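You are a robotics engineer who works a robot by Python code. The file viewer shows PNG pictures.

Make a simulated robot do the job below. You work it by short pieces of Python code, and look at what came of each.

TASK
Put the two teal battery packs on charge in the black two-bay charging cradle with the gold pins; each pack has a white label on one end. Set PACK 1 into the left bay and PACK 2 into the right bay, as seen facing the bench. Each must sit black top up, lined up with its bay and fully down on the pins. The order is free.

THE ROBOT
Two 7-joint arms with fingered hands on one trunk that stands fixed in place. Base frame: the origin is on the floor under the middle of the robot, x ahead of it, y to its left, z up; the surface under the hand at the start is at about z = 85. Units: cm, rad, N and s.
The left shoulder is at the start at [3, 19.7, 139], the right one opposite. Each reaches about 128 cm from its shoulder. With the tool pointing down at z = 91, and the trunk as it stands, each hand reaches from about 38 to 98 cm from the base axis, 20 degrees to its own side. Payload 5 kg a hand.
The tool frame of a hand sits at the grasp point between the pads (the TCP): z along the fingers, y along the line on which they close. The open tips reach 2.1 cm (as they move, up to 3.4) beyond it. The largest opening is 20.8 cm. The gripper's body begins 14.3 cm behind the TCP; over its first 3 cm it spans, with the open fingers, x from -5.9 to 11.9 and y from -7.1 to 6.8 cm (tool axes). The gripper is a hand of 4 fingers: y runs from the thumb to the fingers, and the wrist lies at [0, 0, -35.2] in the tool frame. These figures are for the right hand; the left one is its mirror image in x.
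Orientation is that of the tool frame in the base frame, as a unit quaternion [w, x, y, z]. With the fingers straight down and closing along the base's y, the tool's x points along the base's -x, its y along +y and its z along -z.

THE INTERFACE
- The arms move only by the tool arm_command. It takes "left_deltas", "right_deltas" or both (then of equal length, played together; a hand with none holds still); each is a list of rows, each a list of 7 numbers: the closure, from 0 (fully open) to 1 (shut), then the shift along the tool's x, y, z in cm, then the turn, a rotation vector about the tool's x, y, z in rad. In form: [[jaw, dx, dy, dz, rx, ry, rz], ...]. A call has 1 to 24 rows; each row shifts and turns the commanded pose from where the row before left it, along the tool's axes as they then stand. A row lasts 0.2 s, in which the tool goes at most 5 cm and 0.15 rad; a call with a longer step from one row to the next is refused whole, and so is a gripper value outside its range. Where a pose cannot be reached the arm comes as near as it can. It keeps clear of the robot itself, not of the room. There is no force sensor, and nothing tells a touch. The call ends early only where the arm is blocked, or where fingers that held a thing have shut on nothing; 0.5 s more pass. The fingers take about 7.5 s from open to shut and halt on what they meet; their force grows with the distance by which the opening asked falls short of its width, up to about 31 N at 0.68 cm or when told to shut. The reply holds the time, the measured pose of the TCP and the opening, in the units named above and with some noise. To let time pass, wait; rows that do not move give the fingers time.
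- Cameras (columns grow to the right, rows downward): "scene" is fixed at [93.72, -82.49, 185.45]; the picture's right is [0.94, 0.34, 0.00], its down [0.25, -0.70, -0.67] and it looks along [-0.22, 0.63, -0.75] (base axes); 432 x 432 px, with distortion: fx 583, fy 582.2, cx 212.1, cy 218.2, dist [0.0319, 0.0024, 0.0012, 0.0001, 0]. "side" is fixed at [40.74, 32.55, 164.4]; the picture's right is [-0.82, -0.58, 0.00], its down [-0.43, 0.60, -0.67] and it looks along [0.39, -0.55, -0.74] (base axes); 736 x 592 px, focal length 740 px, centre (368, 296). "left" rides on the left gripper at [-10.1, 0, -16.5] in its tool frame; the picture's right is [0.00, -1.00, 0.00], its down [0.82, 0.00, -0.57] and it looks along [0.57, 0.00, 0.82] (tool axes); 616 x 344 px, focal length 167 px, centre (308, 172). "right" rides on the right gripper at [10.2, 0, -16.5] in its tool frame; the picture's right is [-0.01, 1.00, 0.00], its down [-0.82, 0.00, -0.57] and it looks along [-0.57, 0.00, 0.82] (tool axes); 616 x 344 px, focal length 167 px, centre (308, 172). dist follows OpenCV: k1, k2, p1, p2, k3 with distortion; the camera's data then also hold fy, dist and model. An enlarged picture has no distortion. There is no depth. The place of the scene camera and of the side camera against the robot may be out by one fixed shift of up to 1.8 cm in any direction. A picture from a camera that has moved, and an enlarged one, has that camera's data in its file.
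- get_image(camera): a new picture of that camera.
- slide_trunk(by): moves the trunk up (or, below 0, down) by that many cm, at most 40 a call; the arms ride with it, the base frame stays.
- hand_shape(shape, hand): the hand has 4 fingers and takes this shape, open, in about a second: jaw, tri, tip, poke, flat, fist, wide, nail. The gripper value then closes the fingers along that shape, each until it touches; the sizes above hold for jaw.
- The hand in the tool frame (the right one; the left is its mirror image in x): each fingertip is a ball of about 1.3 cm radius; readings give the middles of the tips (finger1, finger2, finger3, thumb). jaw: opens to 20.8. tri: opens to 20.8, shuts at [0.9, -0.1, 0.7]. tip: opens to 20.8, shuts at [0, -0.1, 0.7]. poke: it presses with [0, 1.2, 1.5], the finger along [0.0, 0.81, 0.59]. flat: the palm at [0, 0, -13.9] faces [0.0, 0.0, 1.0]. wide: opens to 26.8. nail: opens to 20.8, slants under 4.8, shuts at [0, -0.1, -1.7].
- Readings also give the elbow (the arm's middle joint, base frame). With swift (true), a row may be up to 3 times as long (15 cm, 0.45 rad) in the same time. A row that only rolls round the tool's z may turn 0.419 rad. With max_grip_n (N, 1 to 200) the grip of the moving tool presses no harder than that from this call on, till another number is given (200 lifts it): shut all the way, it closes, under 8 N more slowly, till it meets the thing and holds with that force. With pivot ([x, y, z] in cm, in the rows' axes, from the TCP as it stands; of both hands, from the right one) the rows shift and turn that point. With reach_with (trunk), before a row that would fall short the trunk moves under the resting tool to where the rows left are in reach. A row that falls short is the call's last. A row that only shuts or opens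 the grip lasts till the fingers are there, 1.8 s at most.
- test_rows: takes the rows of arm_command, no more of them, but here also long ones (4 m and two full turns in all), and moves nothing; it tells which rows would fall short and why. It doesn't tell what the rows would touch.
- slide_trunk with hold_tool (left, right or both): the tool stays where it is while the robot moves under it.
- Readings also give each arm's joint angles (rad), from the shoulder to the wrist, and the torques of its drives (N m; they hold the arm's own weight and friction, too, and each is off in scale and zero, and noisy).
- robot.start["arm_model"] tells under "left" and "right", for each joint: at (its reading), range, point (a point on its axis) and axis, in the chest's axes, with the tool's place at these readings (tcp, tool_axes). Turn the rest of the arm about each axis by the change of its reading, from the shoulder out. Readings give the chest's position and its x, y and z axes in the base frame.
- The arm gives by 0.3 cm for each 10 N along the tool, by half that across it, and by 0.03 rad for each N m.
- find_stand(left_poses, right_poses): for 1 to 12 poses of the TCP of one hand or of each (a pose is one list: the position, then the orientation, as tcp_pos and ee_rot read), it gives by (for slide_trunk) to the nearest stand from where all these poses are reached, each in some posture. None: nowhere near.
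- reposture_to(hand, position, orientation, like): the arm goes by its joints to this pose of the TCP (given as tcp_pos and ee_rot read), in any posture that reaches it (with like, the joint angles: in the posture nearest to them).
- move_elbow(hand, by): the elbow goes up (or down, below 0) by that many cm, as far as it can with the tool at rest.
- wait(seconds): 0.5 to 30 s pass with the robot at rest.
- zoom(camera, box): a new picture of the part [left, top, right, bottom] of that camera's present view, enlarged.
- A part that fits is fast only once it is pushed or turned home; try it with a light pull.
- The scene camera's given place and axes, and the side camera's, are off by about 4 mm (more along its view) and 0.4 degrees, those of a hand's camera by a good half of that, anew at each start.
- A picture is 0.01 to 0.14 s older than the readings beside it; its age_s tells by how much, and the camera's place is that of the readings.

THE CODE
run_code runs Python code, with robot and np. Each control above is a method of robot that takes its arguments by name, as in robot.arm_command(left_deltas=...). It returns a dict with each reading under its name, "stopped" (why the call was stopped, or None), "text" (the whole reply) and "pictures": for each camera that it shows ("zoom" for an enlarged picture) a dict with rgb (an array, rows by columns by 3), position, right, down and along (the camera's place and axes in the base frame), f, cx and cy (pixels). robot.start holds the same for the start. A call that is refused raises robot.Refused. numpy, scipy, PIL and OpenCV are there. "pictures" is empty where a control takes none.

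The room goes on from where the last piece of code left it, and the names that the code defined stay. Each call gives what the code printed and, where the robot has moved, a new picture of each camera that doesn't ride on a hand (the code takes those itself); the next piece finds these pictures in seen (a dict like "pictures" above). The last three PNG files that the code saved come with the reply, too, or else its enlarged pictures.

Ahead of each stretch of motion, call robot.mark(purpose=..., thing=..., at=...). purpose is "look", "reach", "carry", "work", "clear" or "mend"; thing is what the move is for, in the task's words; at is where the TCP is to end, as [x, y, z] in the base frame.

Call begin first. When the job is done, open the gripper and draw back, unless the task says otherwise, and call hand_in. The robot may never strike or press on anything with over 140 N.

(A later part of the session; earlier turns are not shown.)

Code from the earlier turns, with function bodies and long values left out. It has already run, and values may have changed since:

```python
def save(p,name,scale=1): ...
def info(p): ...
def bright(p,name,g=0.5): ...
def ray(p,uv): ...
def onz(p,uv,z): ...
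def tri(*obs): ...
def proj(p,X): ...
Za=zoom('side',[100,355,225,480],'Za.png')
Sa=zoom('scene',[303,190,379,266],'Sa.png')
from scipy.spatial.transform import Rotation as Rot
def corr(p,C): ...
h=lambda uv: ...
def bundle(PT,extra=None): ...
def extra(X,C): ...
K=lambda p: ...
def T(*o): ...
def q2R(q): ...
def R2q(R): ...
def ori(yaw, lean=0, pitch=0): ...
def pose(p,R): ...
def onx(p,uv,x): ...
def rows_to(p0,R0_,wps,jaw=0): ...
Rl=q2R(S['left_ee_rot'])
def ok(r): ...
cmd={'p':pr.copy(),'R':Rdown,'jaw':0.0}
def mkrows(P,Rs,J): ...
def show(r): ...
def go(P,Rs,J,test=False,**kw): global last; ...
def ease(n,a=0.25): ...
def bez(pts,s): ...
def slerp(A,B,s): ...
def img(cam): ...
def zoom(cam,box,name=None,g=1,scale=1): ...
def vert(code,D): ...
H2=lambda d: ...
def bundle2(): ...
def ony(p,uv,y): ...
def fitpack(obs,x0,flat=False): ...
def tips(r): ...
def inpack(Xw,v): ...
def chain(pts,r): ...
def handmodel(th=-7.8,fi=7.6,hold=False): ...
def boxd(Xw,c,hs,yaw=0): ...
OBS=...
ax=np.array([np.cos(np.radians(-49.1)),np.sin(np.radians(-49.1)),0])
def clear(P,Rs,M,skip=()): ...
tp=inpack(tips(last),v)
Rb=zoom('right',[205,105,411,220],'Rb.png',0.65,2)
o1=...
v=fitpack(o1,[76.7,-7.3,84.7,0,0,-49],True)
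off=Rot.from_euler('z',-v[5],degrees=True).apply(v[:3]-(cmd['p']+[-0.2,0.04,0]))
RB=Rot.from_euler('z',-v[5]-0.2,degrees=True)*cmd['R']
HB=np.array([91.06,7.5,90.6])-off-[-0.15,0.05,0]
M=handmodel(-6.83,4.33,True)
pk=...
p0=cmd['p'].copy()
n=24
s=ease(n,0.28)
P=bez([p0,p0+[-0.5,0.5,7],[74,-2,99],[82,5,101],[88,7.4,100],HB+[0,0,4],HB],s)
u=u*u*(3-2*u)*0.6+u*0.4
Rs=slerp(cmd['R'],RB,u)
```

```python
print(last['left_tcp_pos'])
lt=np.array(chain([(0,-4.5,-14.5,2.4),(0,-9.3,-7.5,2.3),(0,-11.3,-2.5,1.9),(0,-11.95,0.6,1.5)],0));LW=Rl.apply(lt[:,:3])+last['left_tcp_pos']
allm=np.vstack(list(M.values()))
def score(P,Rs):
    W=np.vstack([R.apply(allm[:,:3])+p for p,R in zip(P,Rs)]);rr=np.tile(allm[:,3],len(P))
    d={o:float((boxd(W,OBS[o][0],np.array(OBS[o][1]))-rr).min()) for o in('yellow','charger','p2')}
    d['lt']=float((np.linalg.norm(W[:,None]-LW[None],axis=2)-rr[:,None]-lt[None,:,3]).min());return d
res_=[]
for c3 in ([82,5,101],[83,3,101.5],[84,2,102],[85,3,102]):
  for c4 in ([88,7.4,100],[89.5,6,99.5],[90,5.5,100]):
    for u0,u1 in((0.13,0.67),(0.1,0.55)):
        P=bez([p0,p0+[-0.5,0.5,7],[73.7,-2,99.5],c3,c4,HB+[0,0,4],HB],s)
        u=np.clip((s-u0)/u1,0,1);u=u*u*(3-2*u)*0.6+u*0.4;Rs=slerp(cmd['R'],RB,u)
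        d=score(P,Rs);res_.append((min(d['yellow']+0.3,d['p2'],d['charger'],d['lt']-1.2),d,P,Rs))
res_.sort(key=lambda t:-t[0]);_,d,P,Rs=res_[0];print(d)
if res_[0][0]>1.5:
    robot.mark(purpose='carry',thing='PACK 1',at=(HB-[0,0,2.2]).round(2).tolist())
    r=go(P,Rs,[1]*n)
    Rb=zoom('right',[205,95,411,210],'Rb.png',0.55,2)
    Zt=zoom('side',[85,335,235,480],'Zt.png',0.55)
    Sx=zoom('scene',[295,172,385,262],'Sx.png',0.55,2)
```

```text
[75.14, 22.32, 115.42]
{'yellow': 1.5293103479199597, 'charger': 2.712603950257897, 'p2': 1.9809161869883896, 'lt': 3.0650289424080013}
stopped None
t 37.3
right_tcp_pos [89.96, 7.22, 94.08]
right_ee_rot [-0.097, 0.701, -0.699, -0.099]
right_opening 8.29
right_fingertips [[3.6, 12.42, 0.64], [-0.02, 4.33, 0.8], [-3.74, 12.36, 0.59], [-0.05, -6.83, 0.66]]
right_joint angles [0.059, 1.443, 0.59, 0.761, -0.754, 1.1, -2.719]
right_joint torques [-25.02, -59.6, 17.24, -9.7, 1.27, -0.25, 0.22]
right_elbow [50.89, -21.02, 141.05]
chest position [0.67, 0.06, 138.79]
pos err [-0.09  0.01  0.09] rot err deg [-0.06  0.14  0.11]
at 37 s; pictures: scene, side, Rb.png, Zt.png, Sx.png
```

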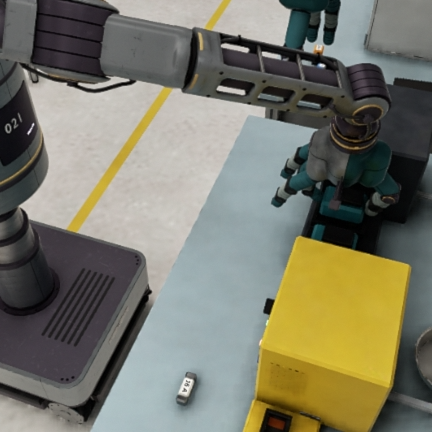

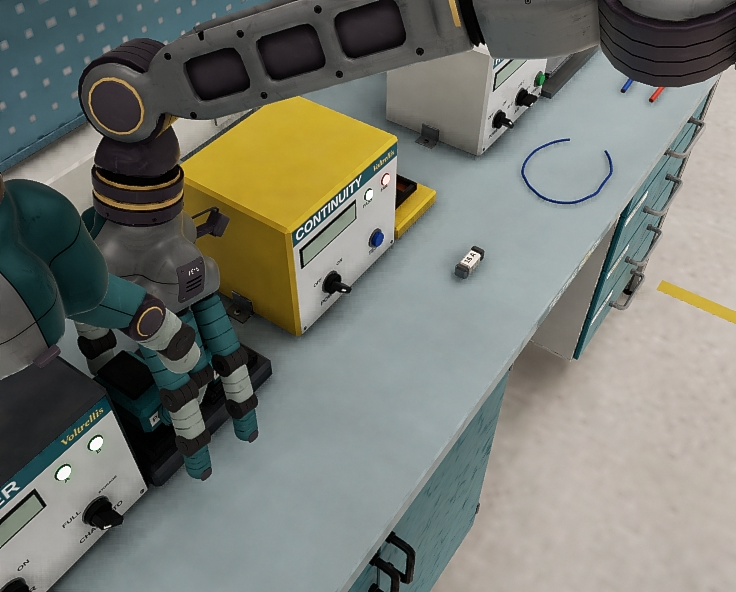

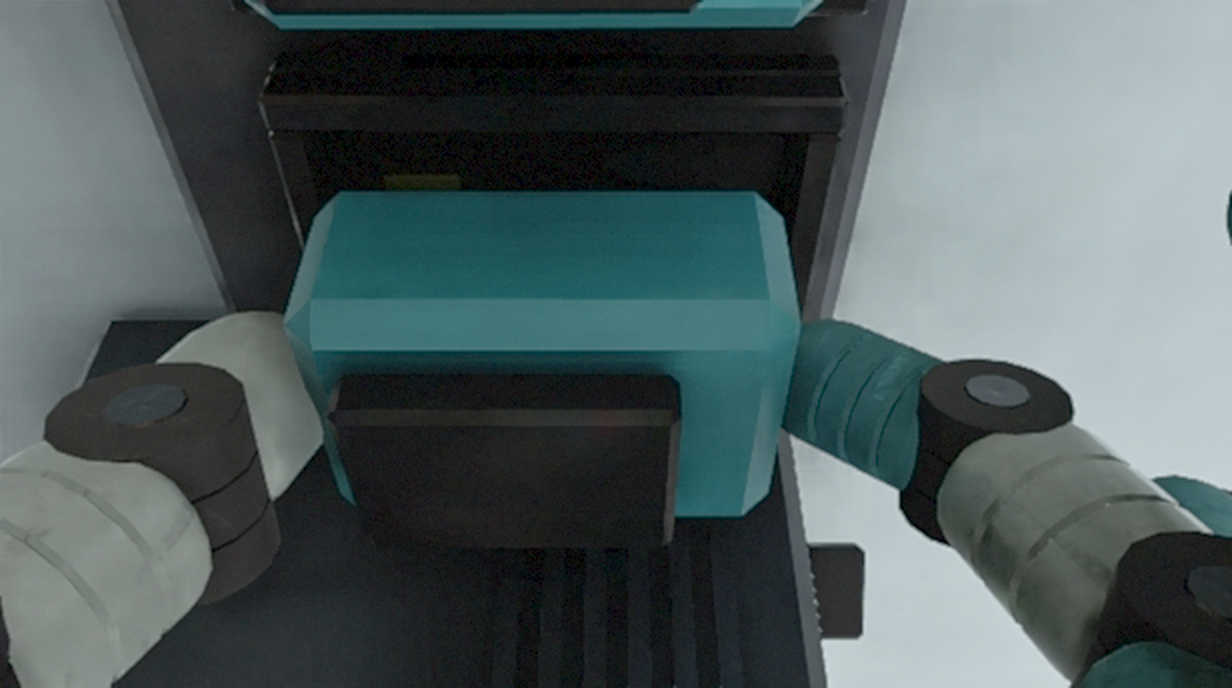

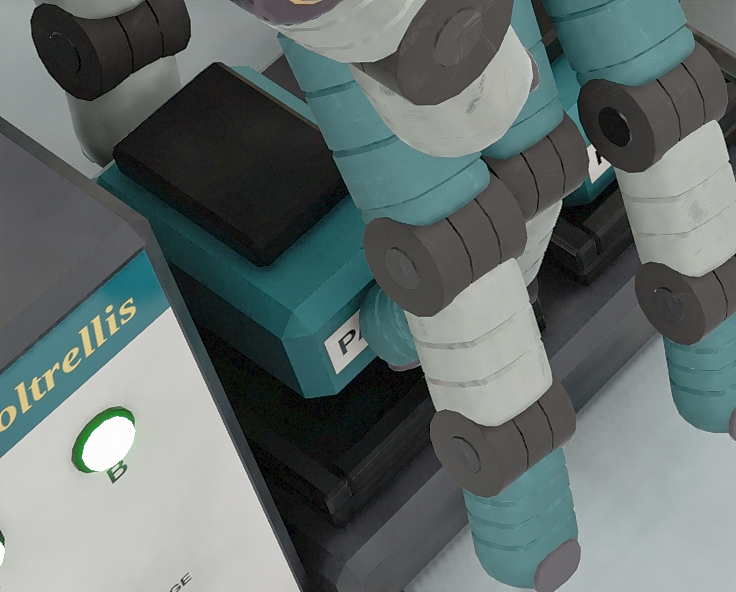

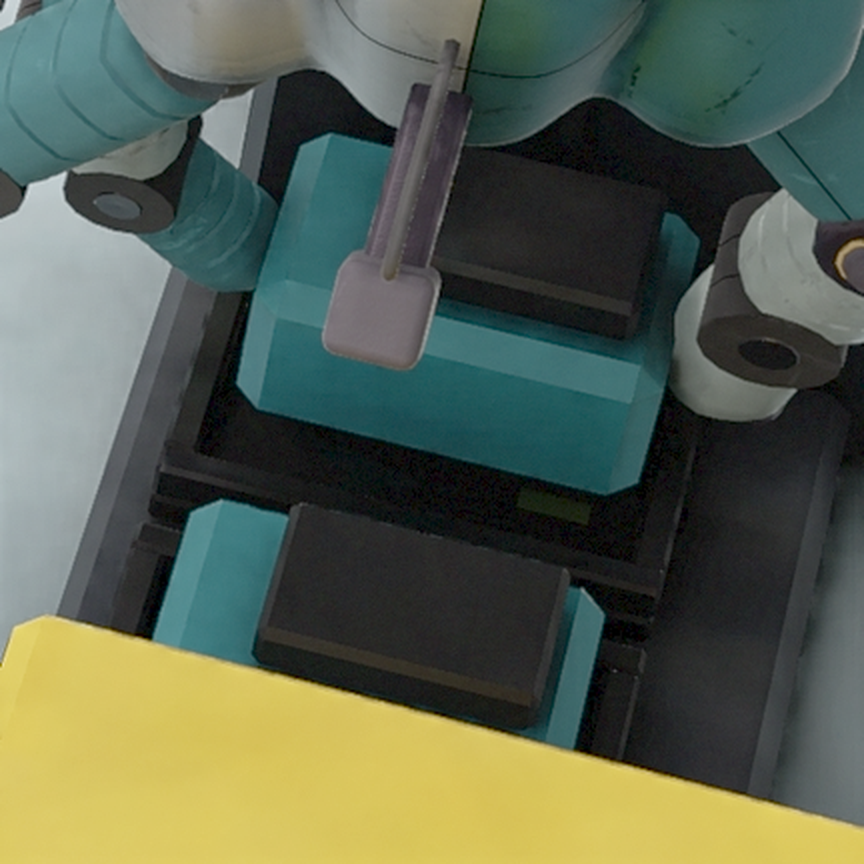

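```python
o1=[(Rb,H2({'+-sb':(341,191),'--sb':(756,192),'--eb':(783,218),'+-eb':(316,217),'+-s':(311,298),'--s':(771,300),'+-e':(285,324),'--e':(799,326),'+-t':(311,349),'--t':(771,351),'-+t':(743,515),'-+e':(769,494),'++e':(338,492)}),1)]
o2=[(Zt,{'-+sb':(305,398),'-+eb':(335,395),'-+s':(282,338),'-+e':(311,335),'-+t':(290,311)},1.5)]
o3=[(Sx,H2({'--sb':(258,407),'+-sb':(603,494),'+-eb':(637,485),'--eb':(237,386),'+-s':(630,401),'+-e':(664,393),'--s':(269,315),'-+t':(331,133),'-+e':(301,148)}),1)]
va=fitpack(o1,[91,7.5,90.7,0,0,0]);vb=fitpack(o2+o3,va);vc=fitpack(o1+o2+o3,va)
print(T((Rb,h((301,132))),(Za,(240,78))),T((Rb,h((809,135))),(Za,(507,258))),T((Rb,h((385,174))),(Za,(233,153))),T((Rb,h((460,175))),(Za,(275,182))))
print([onz(K(Rb),h(uv),89.38).round(2) for uv in [(301,132),(809,135)]])
print(T((Za,(240,78)),(Sa,h((661,456)))),T((Za,(507,258)),(Sa,h((141,329)))),T((Za,(317,444)),(Sa,h((215,90)))),T((Za,(233,153)),(Sa,h((606,416)))))
```

```text
fit [ 9.106e+01  7.160e+00  9.060e+01 -9.000e-02  2.700e-01 -5.000e-02] rms 0.51
fit [91.23  7.24 90.57 -0.31 -0.5  -0.47] rms 0.98
fit [91.15  7.23 90.57  0.24 -0.55 -0.87] rms 1.37
(array([96.08,  4.17, 89.21]), [0.01, 0.01]) (array([86.04,  4.2 , 89.44]), [0.14, 0.14]) (array([94.83,  5.68, 88.52]), [0.07, 0.07]) (array([93.21,  5.7 , 88.55]), [0.08, 0.08])
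[array([96.04,  4.07, 89.38]), array([85.93,  4.13, 89.38])]
(array([96.04,  4.25, 89.36]), [0.08, 0.08]) (array([86.18,  4.23, 89.35]), [0.04, 0.04]) (array([86.13, 10.79, 89.45]), [0.01, 0.01]) (array([94.93,  5.71, 88.52]), [0.03, 0.03])
at 37 s; pictures: none, as the robot has not moved
```

```python
p0=cmd['p'].copy();n=8;s=ease(n,0.45)
P=bez([p0,p0+[-0.1,0.2,-0.5],p0+[-0.1,0.2,-2.3]],s)
r=go(P,[cmd['R']]*n,[1]*n)
Rb=zoom('right',[205,95,411,210],'Rb.png',0.55,2)
Zt=zoom('side',[85,335,235,480],'Zt.png',0.55)
Sx=zoom('scene',[295,172,385,262],'Sx.png',0.55,2)
```

```text
stopped None
t 38.9
right_tcp_pos [89.8, 7.5, 92.16]
right_ee_rot [-0.095, 0.701, -0.699, -0.1]
right_opening 8.3
right_fingertips [[3.6, 12.42, 0.64], [-0.02, 4.33, 0.8], [-3.74, 12.36, 0.59], [-0.05, -6.83, 0.66]]
right_joint angles [0.052, 1.48, 0.586, 0.721, -0.75, 1.101, -2.735]
right_joint torques [-23.74, -55.46, 14.87, -9.95, 0.77, -0.72, 0.2]
right_elbow [51.08, -20.25, 139.3]
chest position [0.64, 0.07, 138.71]
pos err [-0.15  0.09  0.47] rot err deg [-0.14  0.38  0.15]
at 39 s; pictures: scene, side, Rb.png, Zt.png, Sx.png
```

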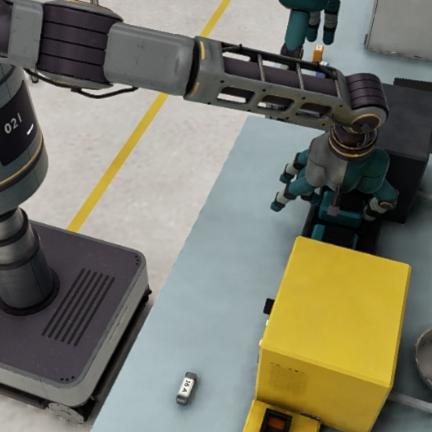

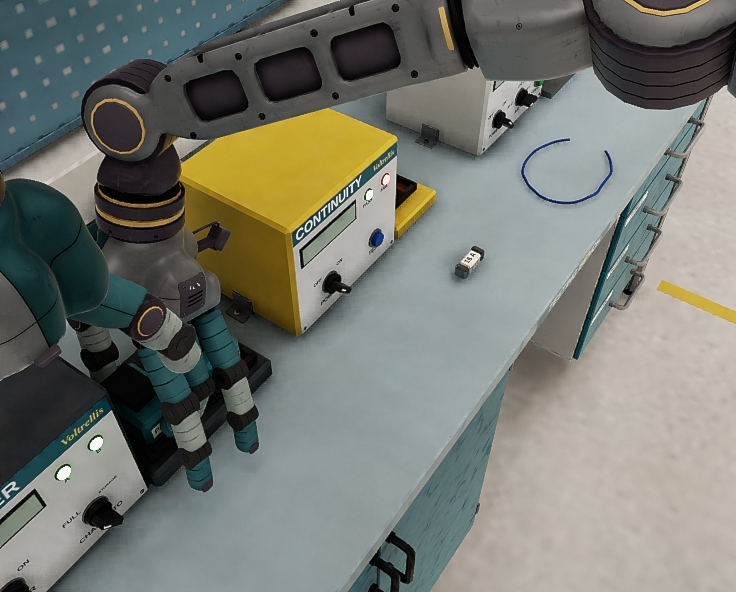

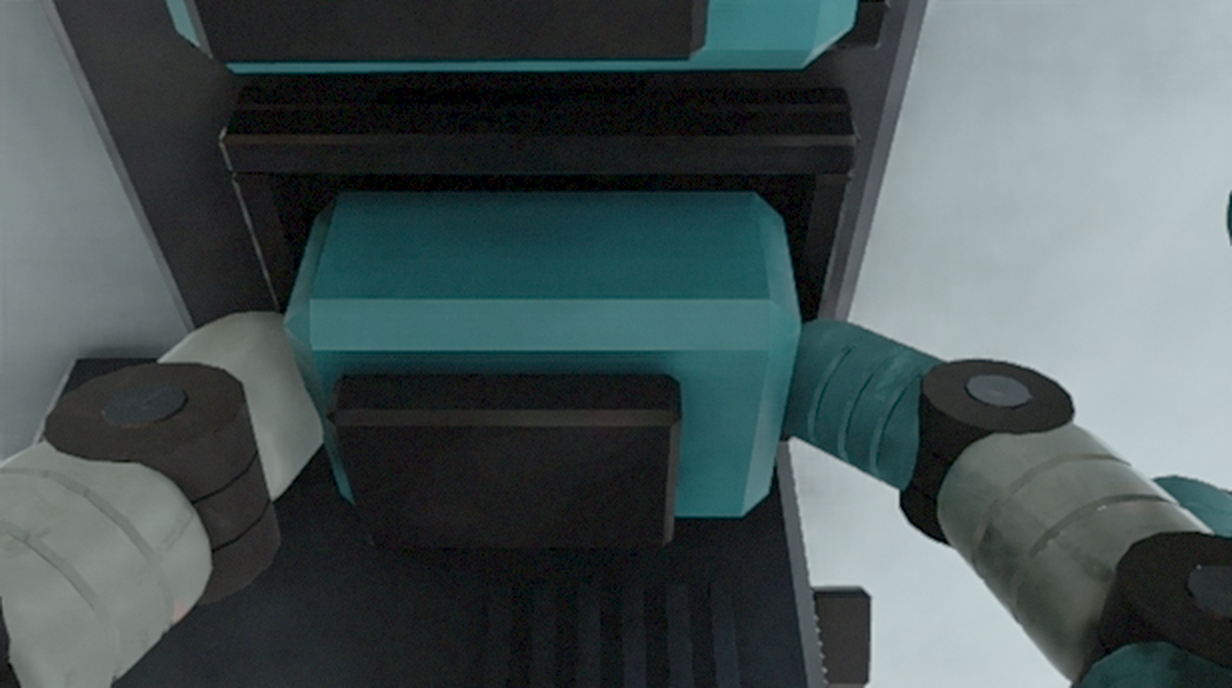

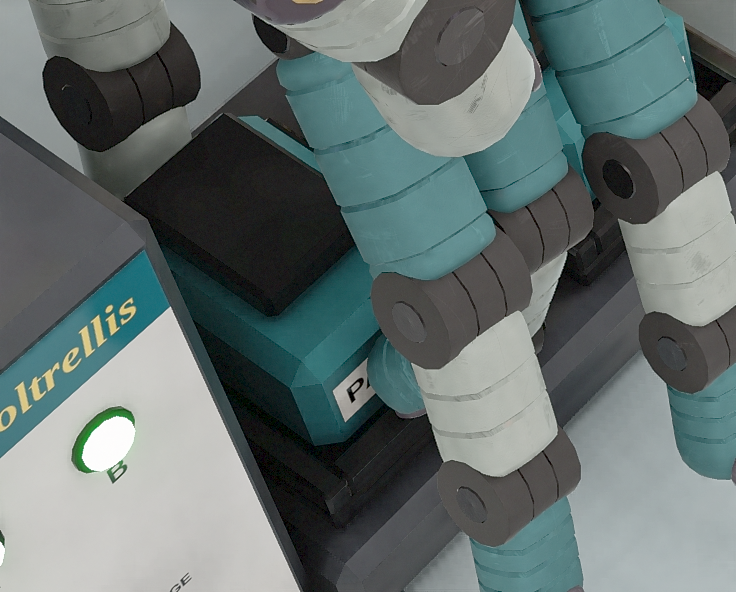

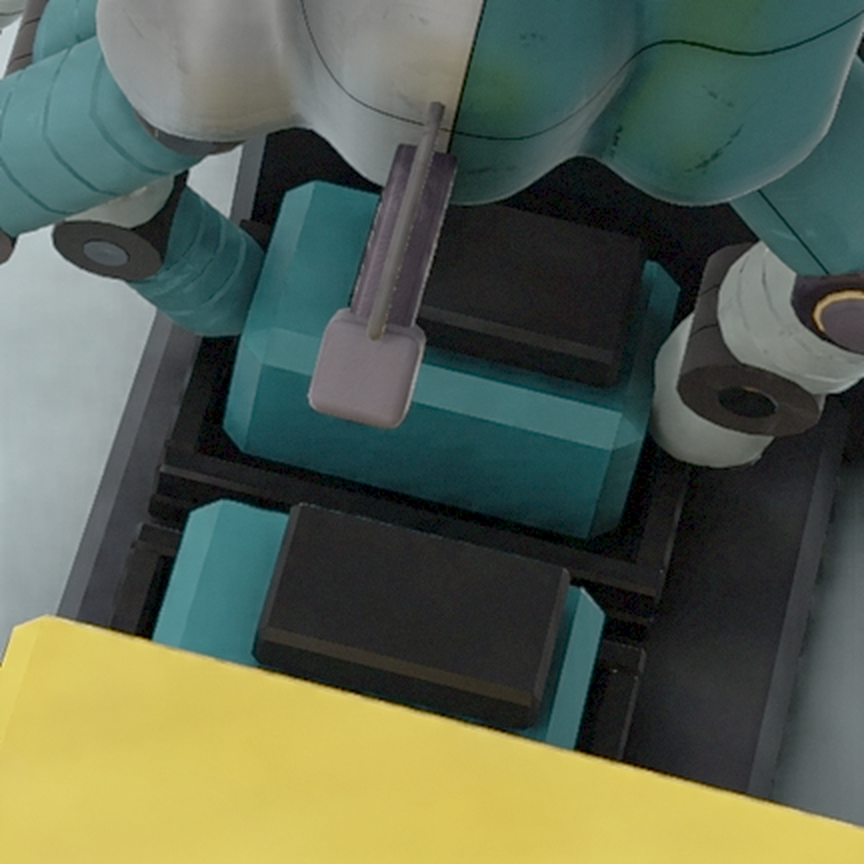

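```python
o2=[(Zt,{'-+sb':(314,445),'-+eb':(343,442),'-+s':(291,387),'-+e':(320,384),'-+t':(300,360)},1.5)]
o3=[(Sx,H2({'--sb':(245,453),'+-sb':(586,538),'+-eb':(619,528),'--eb':(224,431),'+-s':(611,448),'+-e':(645,439),'--s':(255,362),'-+t':(316,181),'-+e':(287,193)}),1)]
vb=fitpack(o2+o3,[91,7.5,88.6,0,0,0])
if vb[2]<88.72:
    robot.mark(purpose='clear',thing='PACK 1',at=[72,-12,108])
    r=go([cmd['p'].copy()],[cmd['R']],[0.38])
    Rb=zoom('right',[205,95,411,210],'Rb.png',0.55,2)
```

```text
fit [91.11  7.61 88.65  0.12 -0.53 -0.34] rms 0.93
stopped None
t 40.6
right_tcp_pos [89.78, 7.49, 91.86]
right_ee_rot [-0.097, 0.702, -0.699, -0.098]
right_opening 13.47
right_fingertips [[3.72, 16.03, -1.62], [-0.05, 7.65, 0.81], [-3.7, 16.44, -1.96], [-0.05, -8.62, 0.6]]
right_joint angles [0.058, 1.475, 0.581, 0.742, -0.756, 1.082, -2.726]
right_joint torques [-23.87, -57.31, 15.86, -9.86, 0.96, -0.06, 0.37]
right_elbow [51.19, -20.48, 139.81]
chest position [0.73, 0.14, 138.75]
pos err [-0.17  0.08  0.17] rot err deg [-0.15  0.05  0.18]
at 41 s; pictures: scene, side, Rb.png
```

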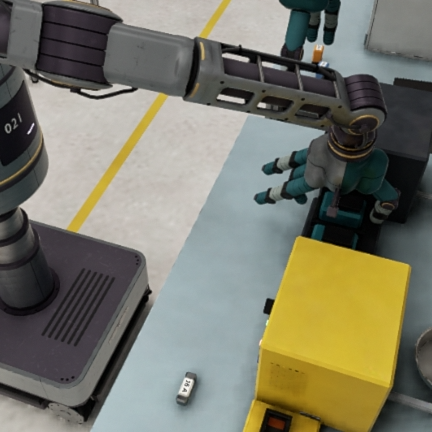

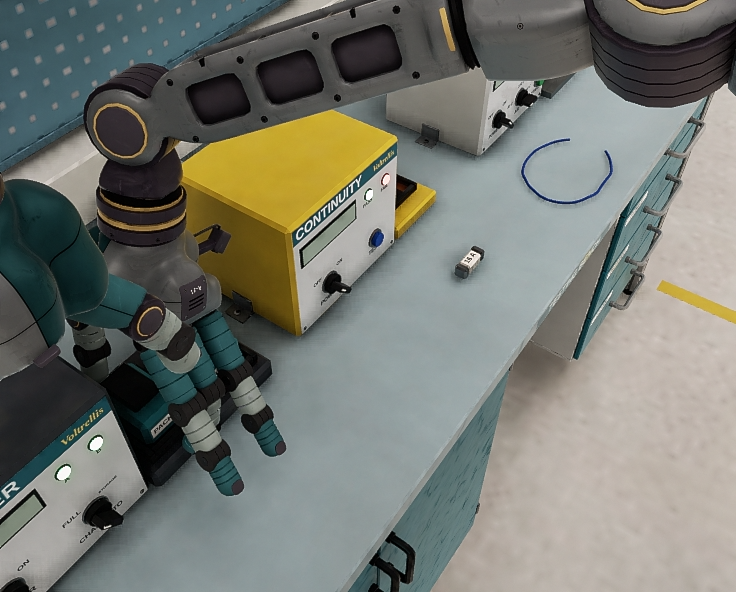

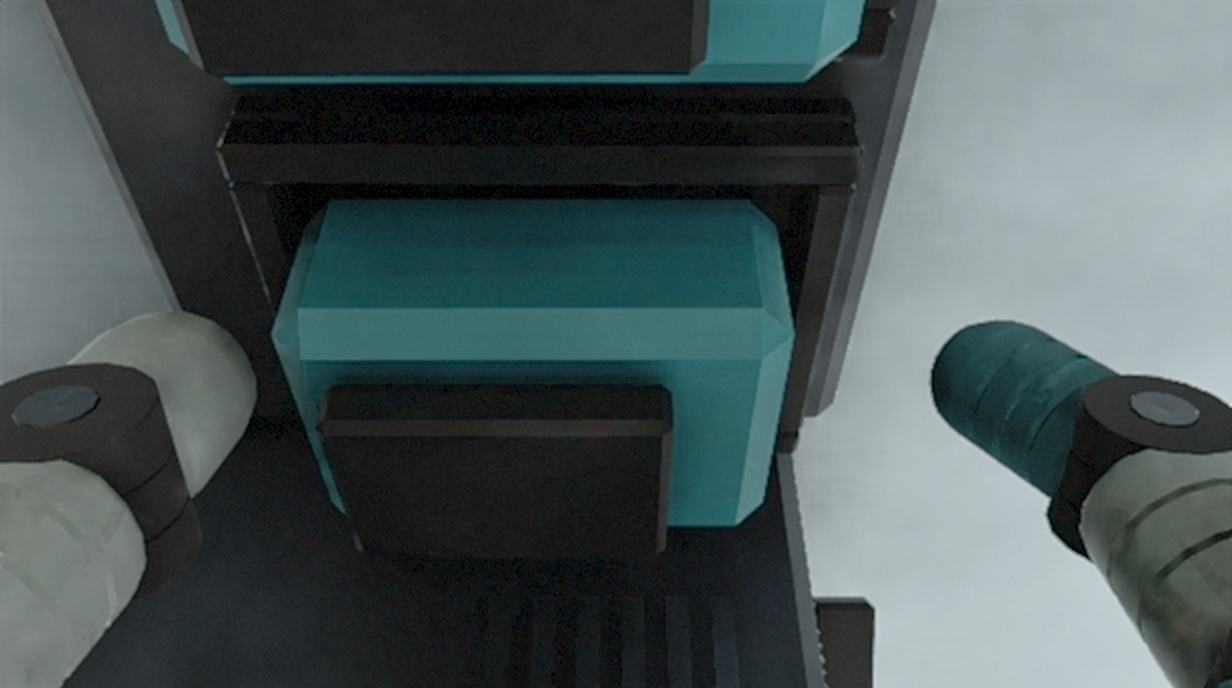

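```python
p0=cmd['p'].copy();n=22;s=ease(n,0.28)
E=np.array([69,-12,109.0])
P=bez([p0,p0+[0.3,-0.3,7],p0+[0,-3,12],[86,-6,108],E],s)
u=np.clip((s-0.3)/0.7,0,1);Rs=slerp(cmd['R'],ori(90),u)
OBS['p1']=([91.15,7.6,91.1],[4.5,3,2.7],0)
M=handmodel(-8.2,7.7);allm=np.vstack(list(M.values()));d=score(P,Rs);print(d);b=clear(P,Rs,M)
M=handmodel(-11.9,11.7);allm=np.vstack(list(M.values()));d2=score(P[5:],Rs[5:]);print(d2)
if min(d['lt'],d2['lt'])>2.5 and min(d['yellow'],d2['yellow'],d['charger'],d2['charger'])>2:
    robot.mark(purpose='clear',thing='PACK 1',at=E.tolist())
    r=go(P,Rs,[0]*n)
    Zt=zoom('side',[95,305,280,485],'Zt.png',0.55)
    Sx=zoom('scene',[295,180,385,270],'Sx.png',0.55,2)
    Lx=zoom('left',[365,0,475,75],'Lx.png',0.55,2)
```

```text
{'yellow': 4.16181531953118, 'charger': 3.6083846684369556, 'p2': 4.966457616759566, 'lt': 4.323715031190568}
{'yellow': (4.16, 'cam', 0), 'charger': (3.61, 'spare-1', 0), 'table': (5.05, 'finger', 0), 'cradle': (2.05, 'thumb', 0), 'walls': (0.84, 'thumb', 0), 'knob': (15.7, 'cam', 0), 'p2': (4.97, 'thumb', 0), 'p1': (1.06, 'thumb', 0), 'lthumb': (2.67, 'spare-1', 6)}
{'yellow': 3.7100459478366146, 'charger': 5.75735718188266, 'p2': 7.583705328747436, 'lt': 4.323715031190568}
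stopped None
t 45.5
right_tcp_pos [68.78, -12.0, 109.16]
right_ee_rot [0.0, -0.706, 0.708, 0.002]
right_opening 20.78
right_fingertips [[3.7, 16.39, -1.86], [0.02, 11.71, 0.8], [-3.72, 16.39, -1.84], [0.05, -11.98, 0.54]]
right_joint angles [0.23, 0.763, 0.513, 1.744, -0.869, 0.981, -2.37]
right_joint torques [-16.5, -42.51, 16.25, -11.9, -0.14, 0.55, 0.12]
right_elbow [38.33, -36.29, 166.96]
chest position [0.65, 0.01, 138.86]
pos err [-0.22  0.    0.16] rot err deg [ 0.16  0.16 -0.16]
at 46 s; pictures: scene, side, Zt.png, Sx.png, Lx.png
```

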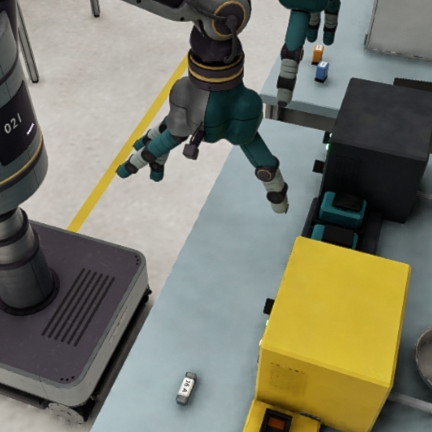

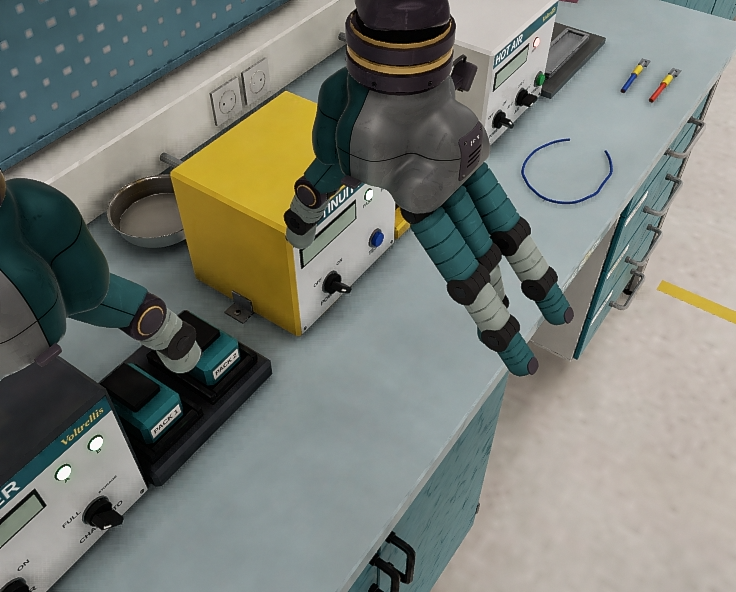

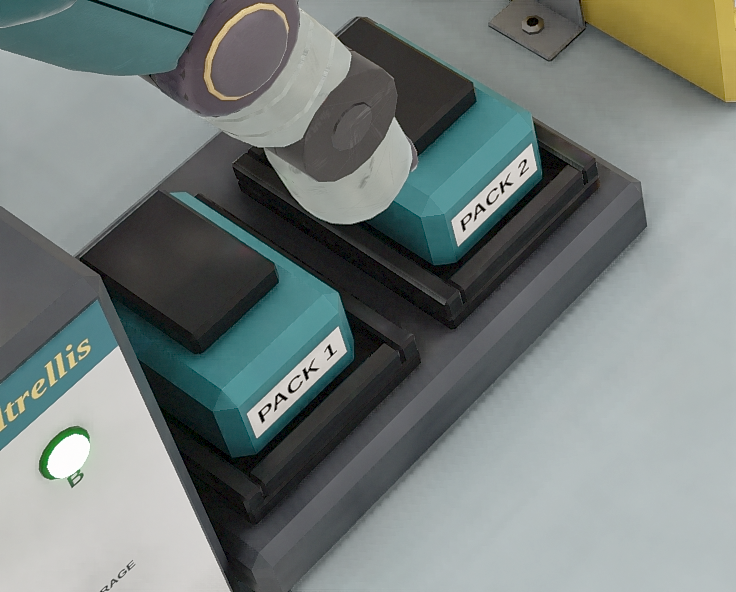

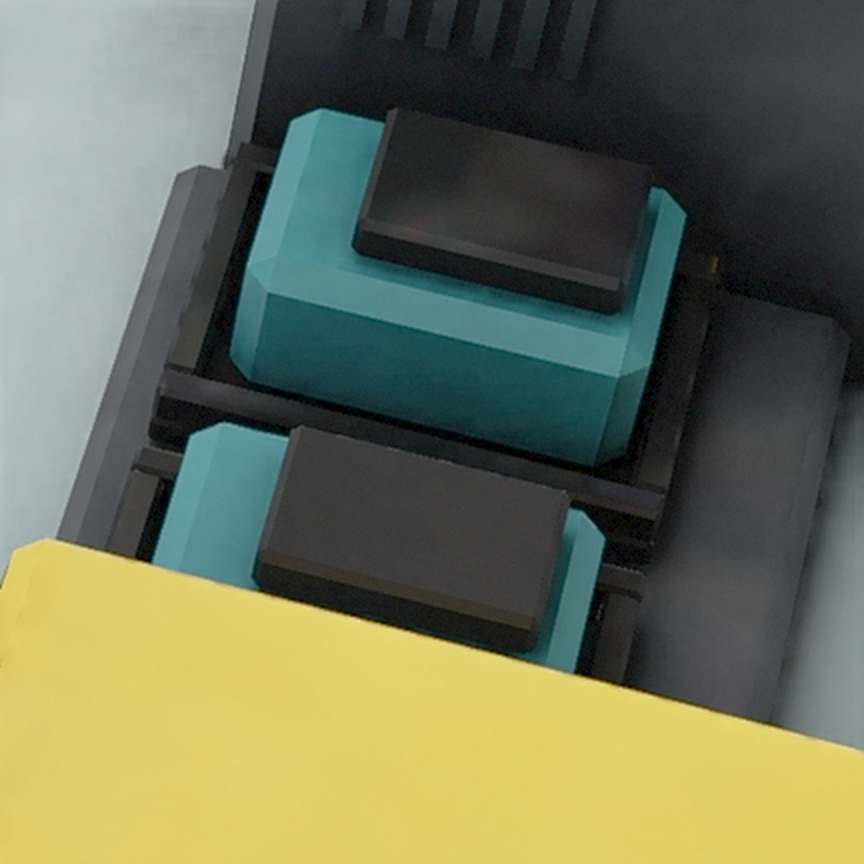

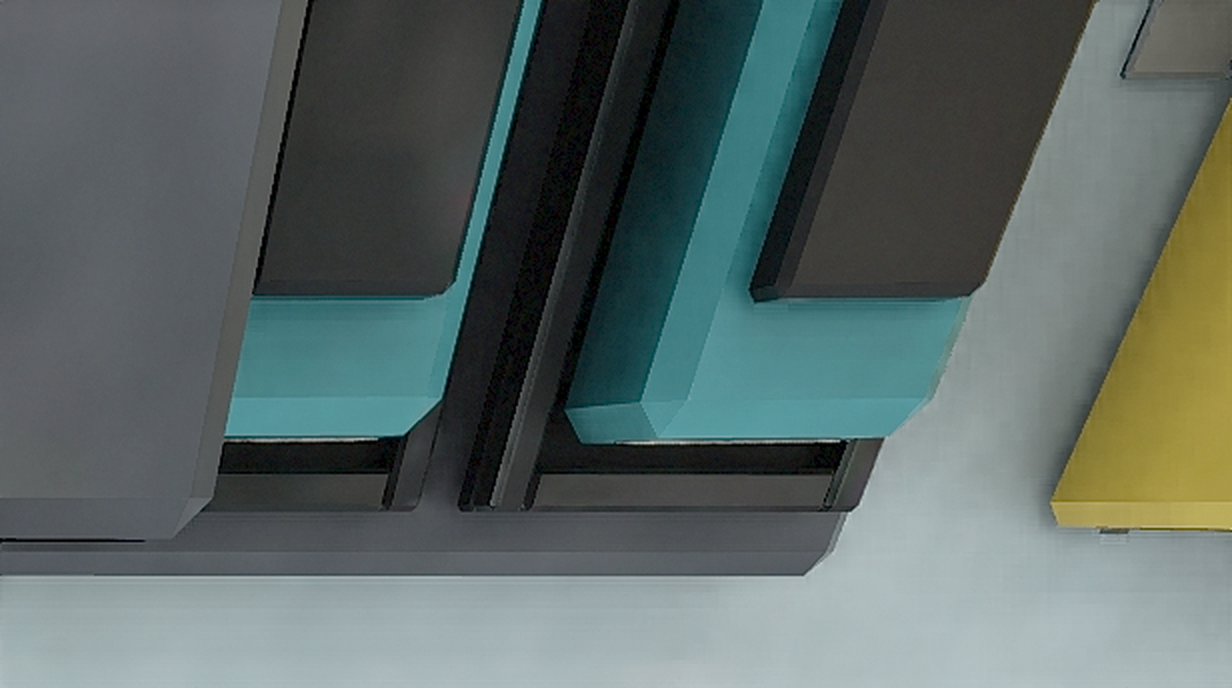

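```python
np.set_printoptions(suppress=True)
fitpack([(Zt,{'-+sb':(232,458),'-+eb':(256,455),'-+s':(213,411),'-+e':(238,408),'--e':(345,318),'--eb':(354,360)},1.5),
 (Sx,H2({'--sb':(250,380),'+-sb':(593,466),'+-eb':(626,456),'--eb':(229,357),'+-s':(618,375),'+-e':(652,366),'--s':(268,292),'--e':(246,269),'-+t':(322,108),'-+e':(292,120),'++t':(667,190),'++e':(687,212)}),1)],[91,7.5,88.6,0,0,0])
fitpack([(Zt,{'-+sb':(434,266),'-+eb':(456,263),'-+s':(421,216),'-+e':(444,214),'--e':(537,136),'--eb':(541,181)},1.5),
 (Sx,H2({'-+t':(221,421),'-+e':(190,435),'++t':(582,511),'++e':(604,535)}),1)],[91,-2.5,88.6,0,0,0])
```

```text
fit [91.25  7.67 88.51  0.5  -0.45  0.11] rms 1.05
fit [91.2  -2.4  88.54  1.42 -0.92 -0.01] rms 0.95
at 46 s; pictures: none, as the robot has not moved
```

Request:
hand_in()

```text
Handed in.
```

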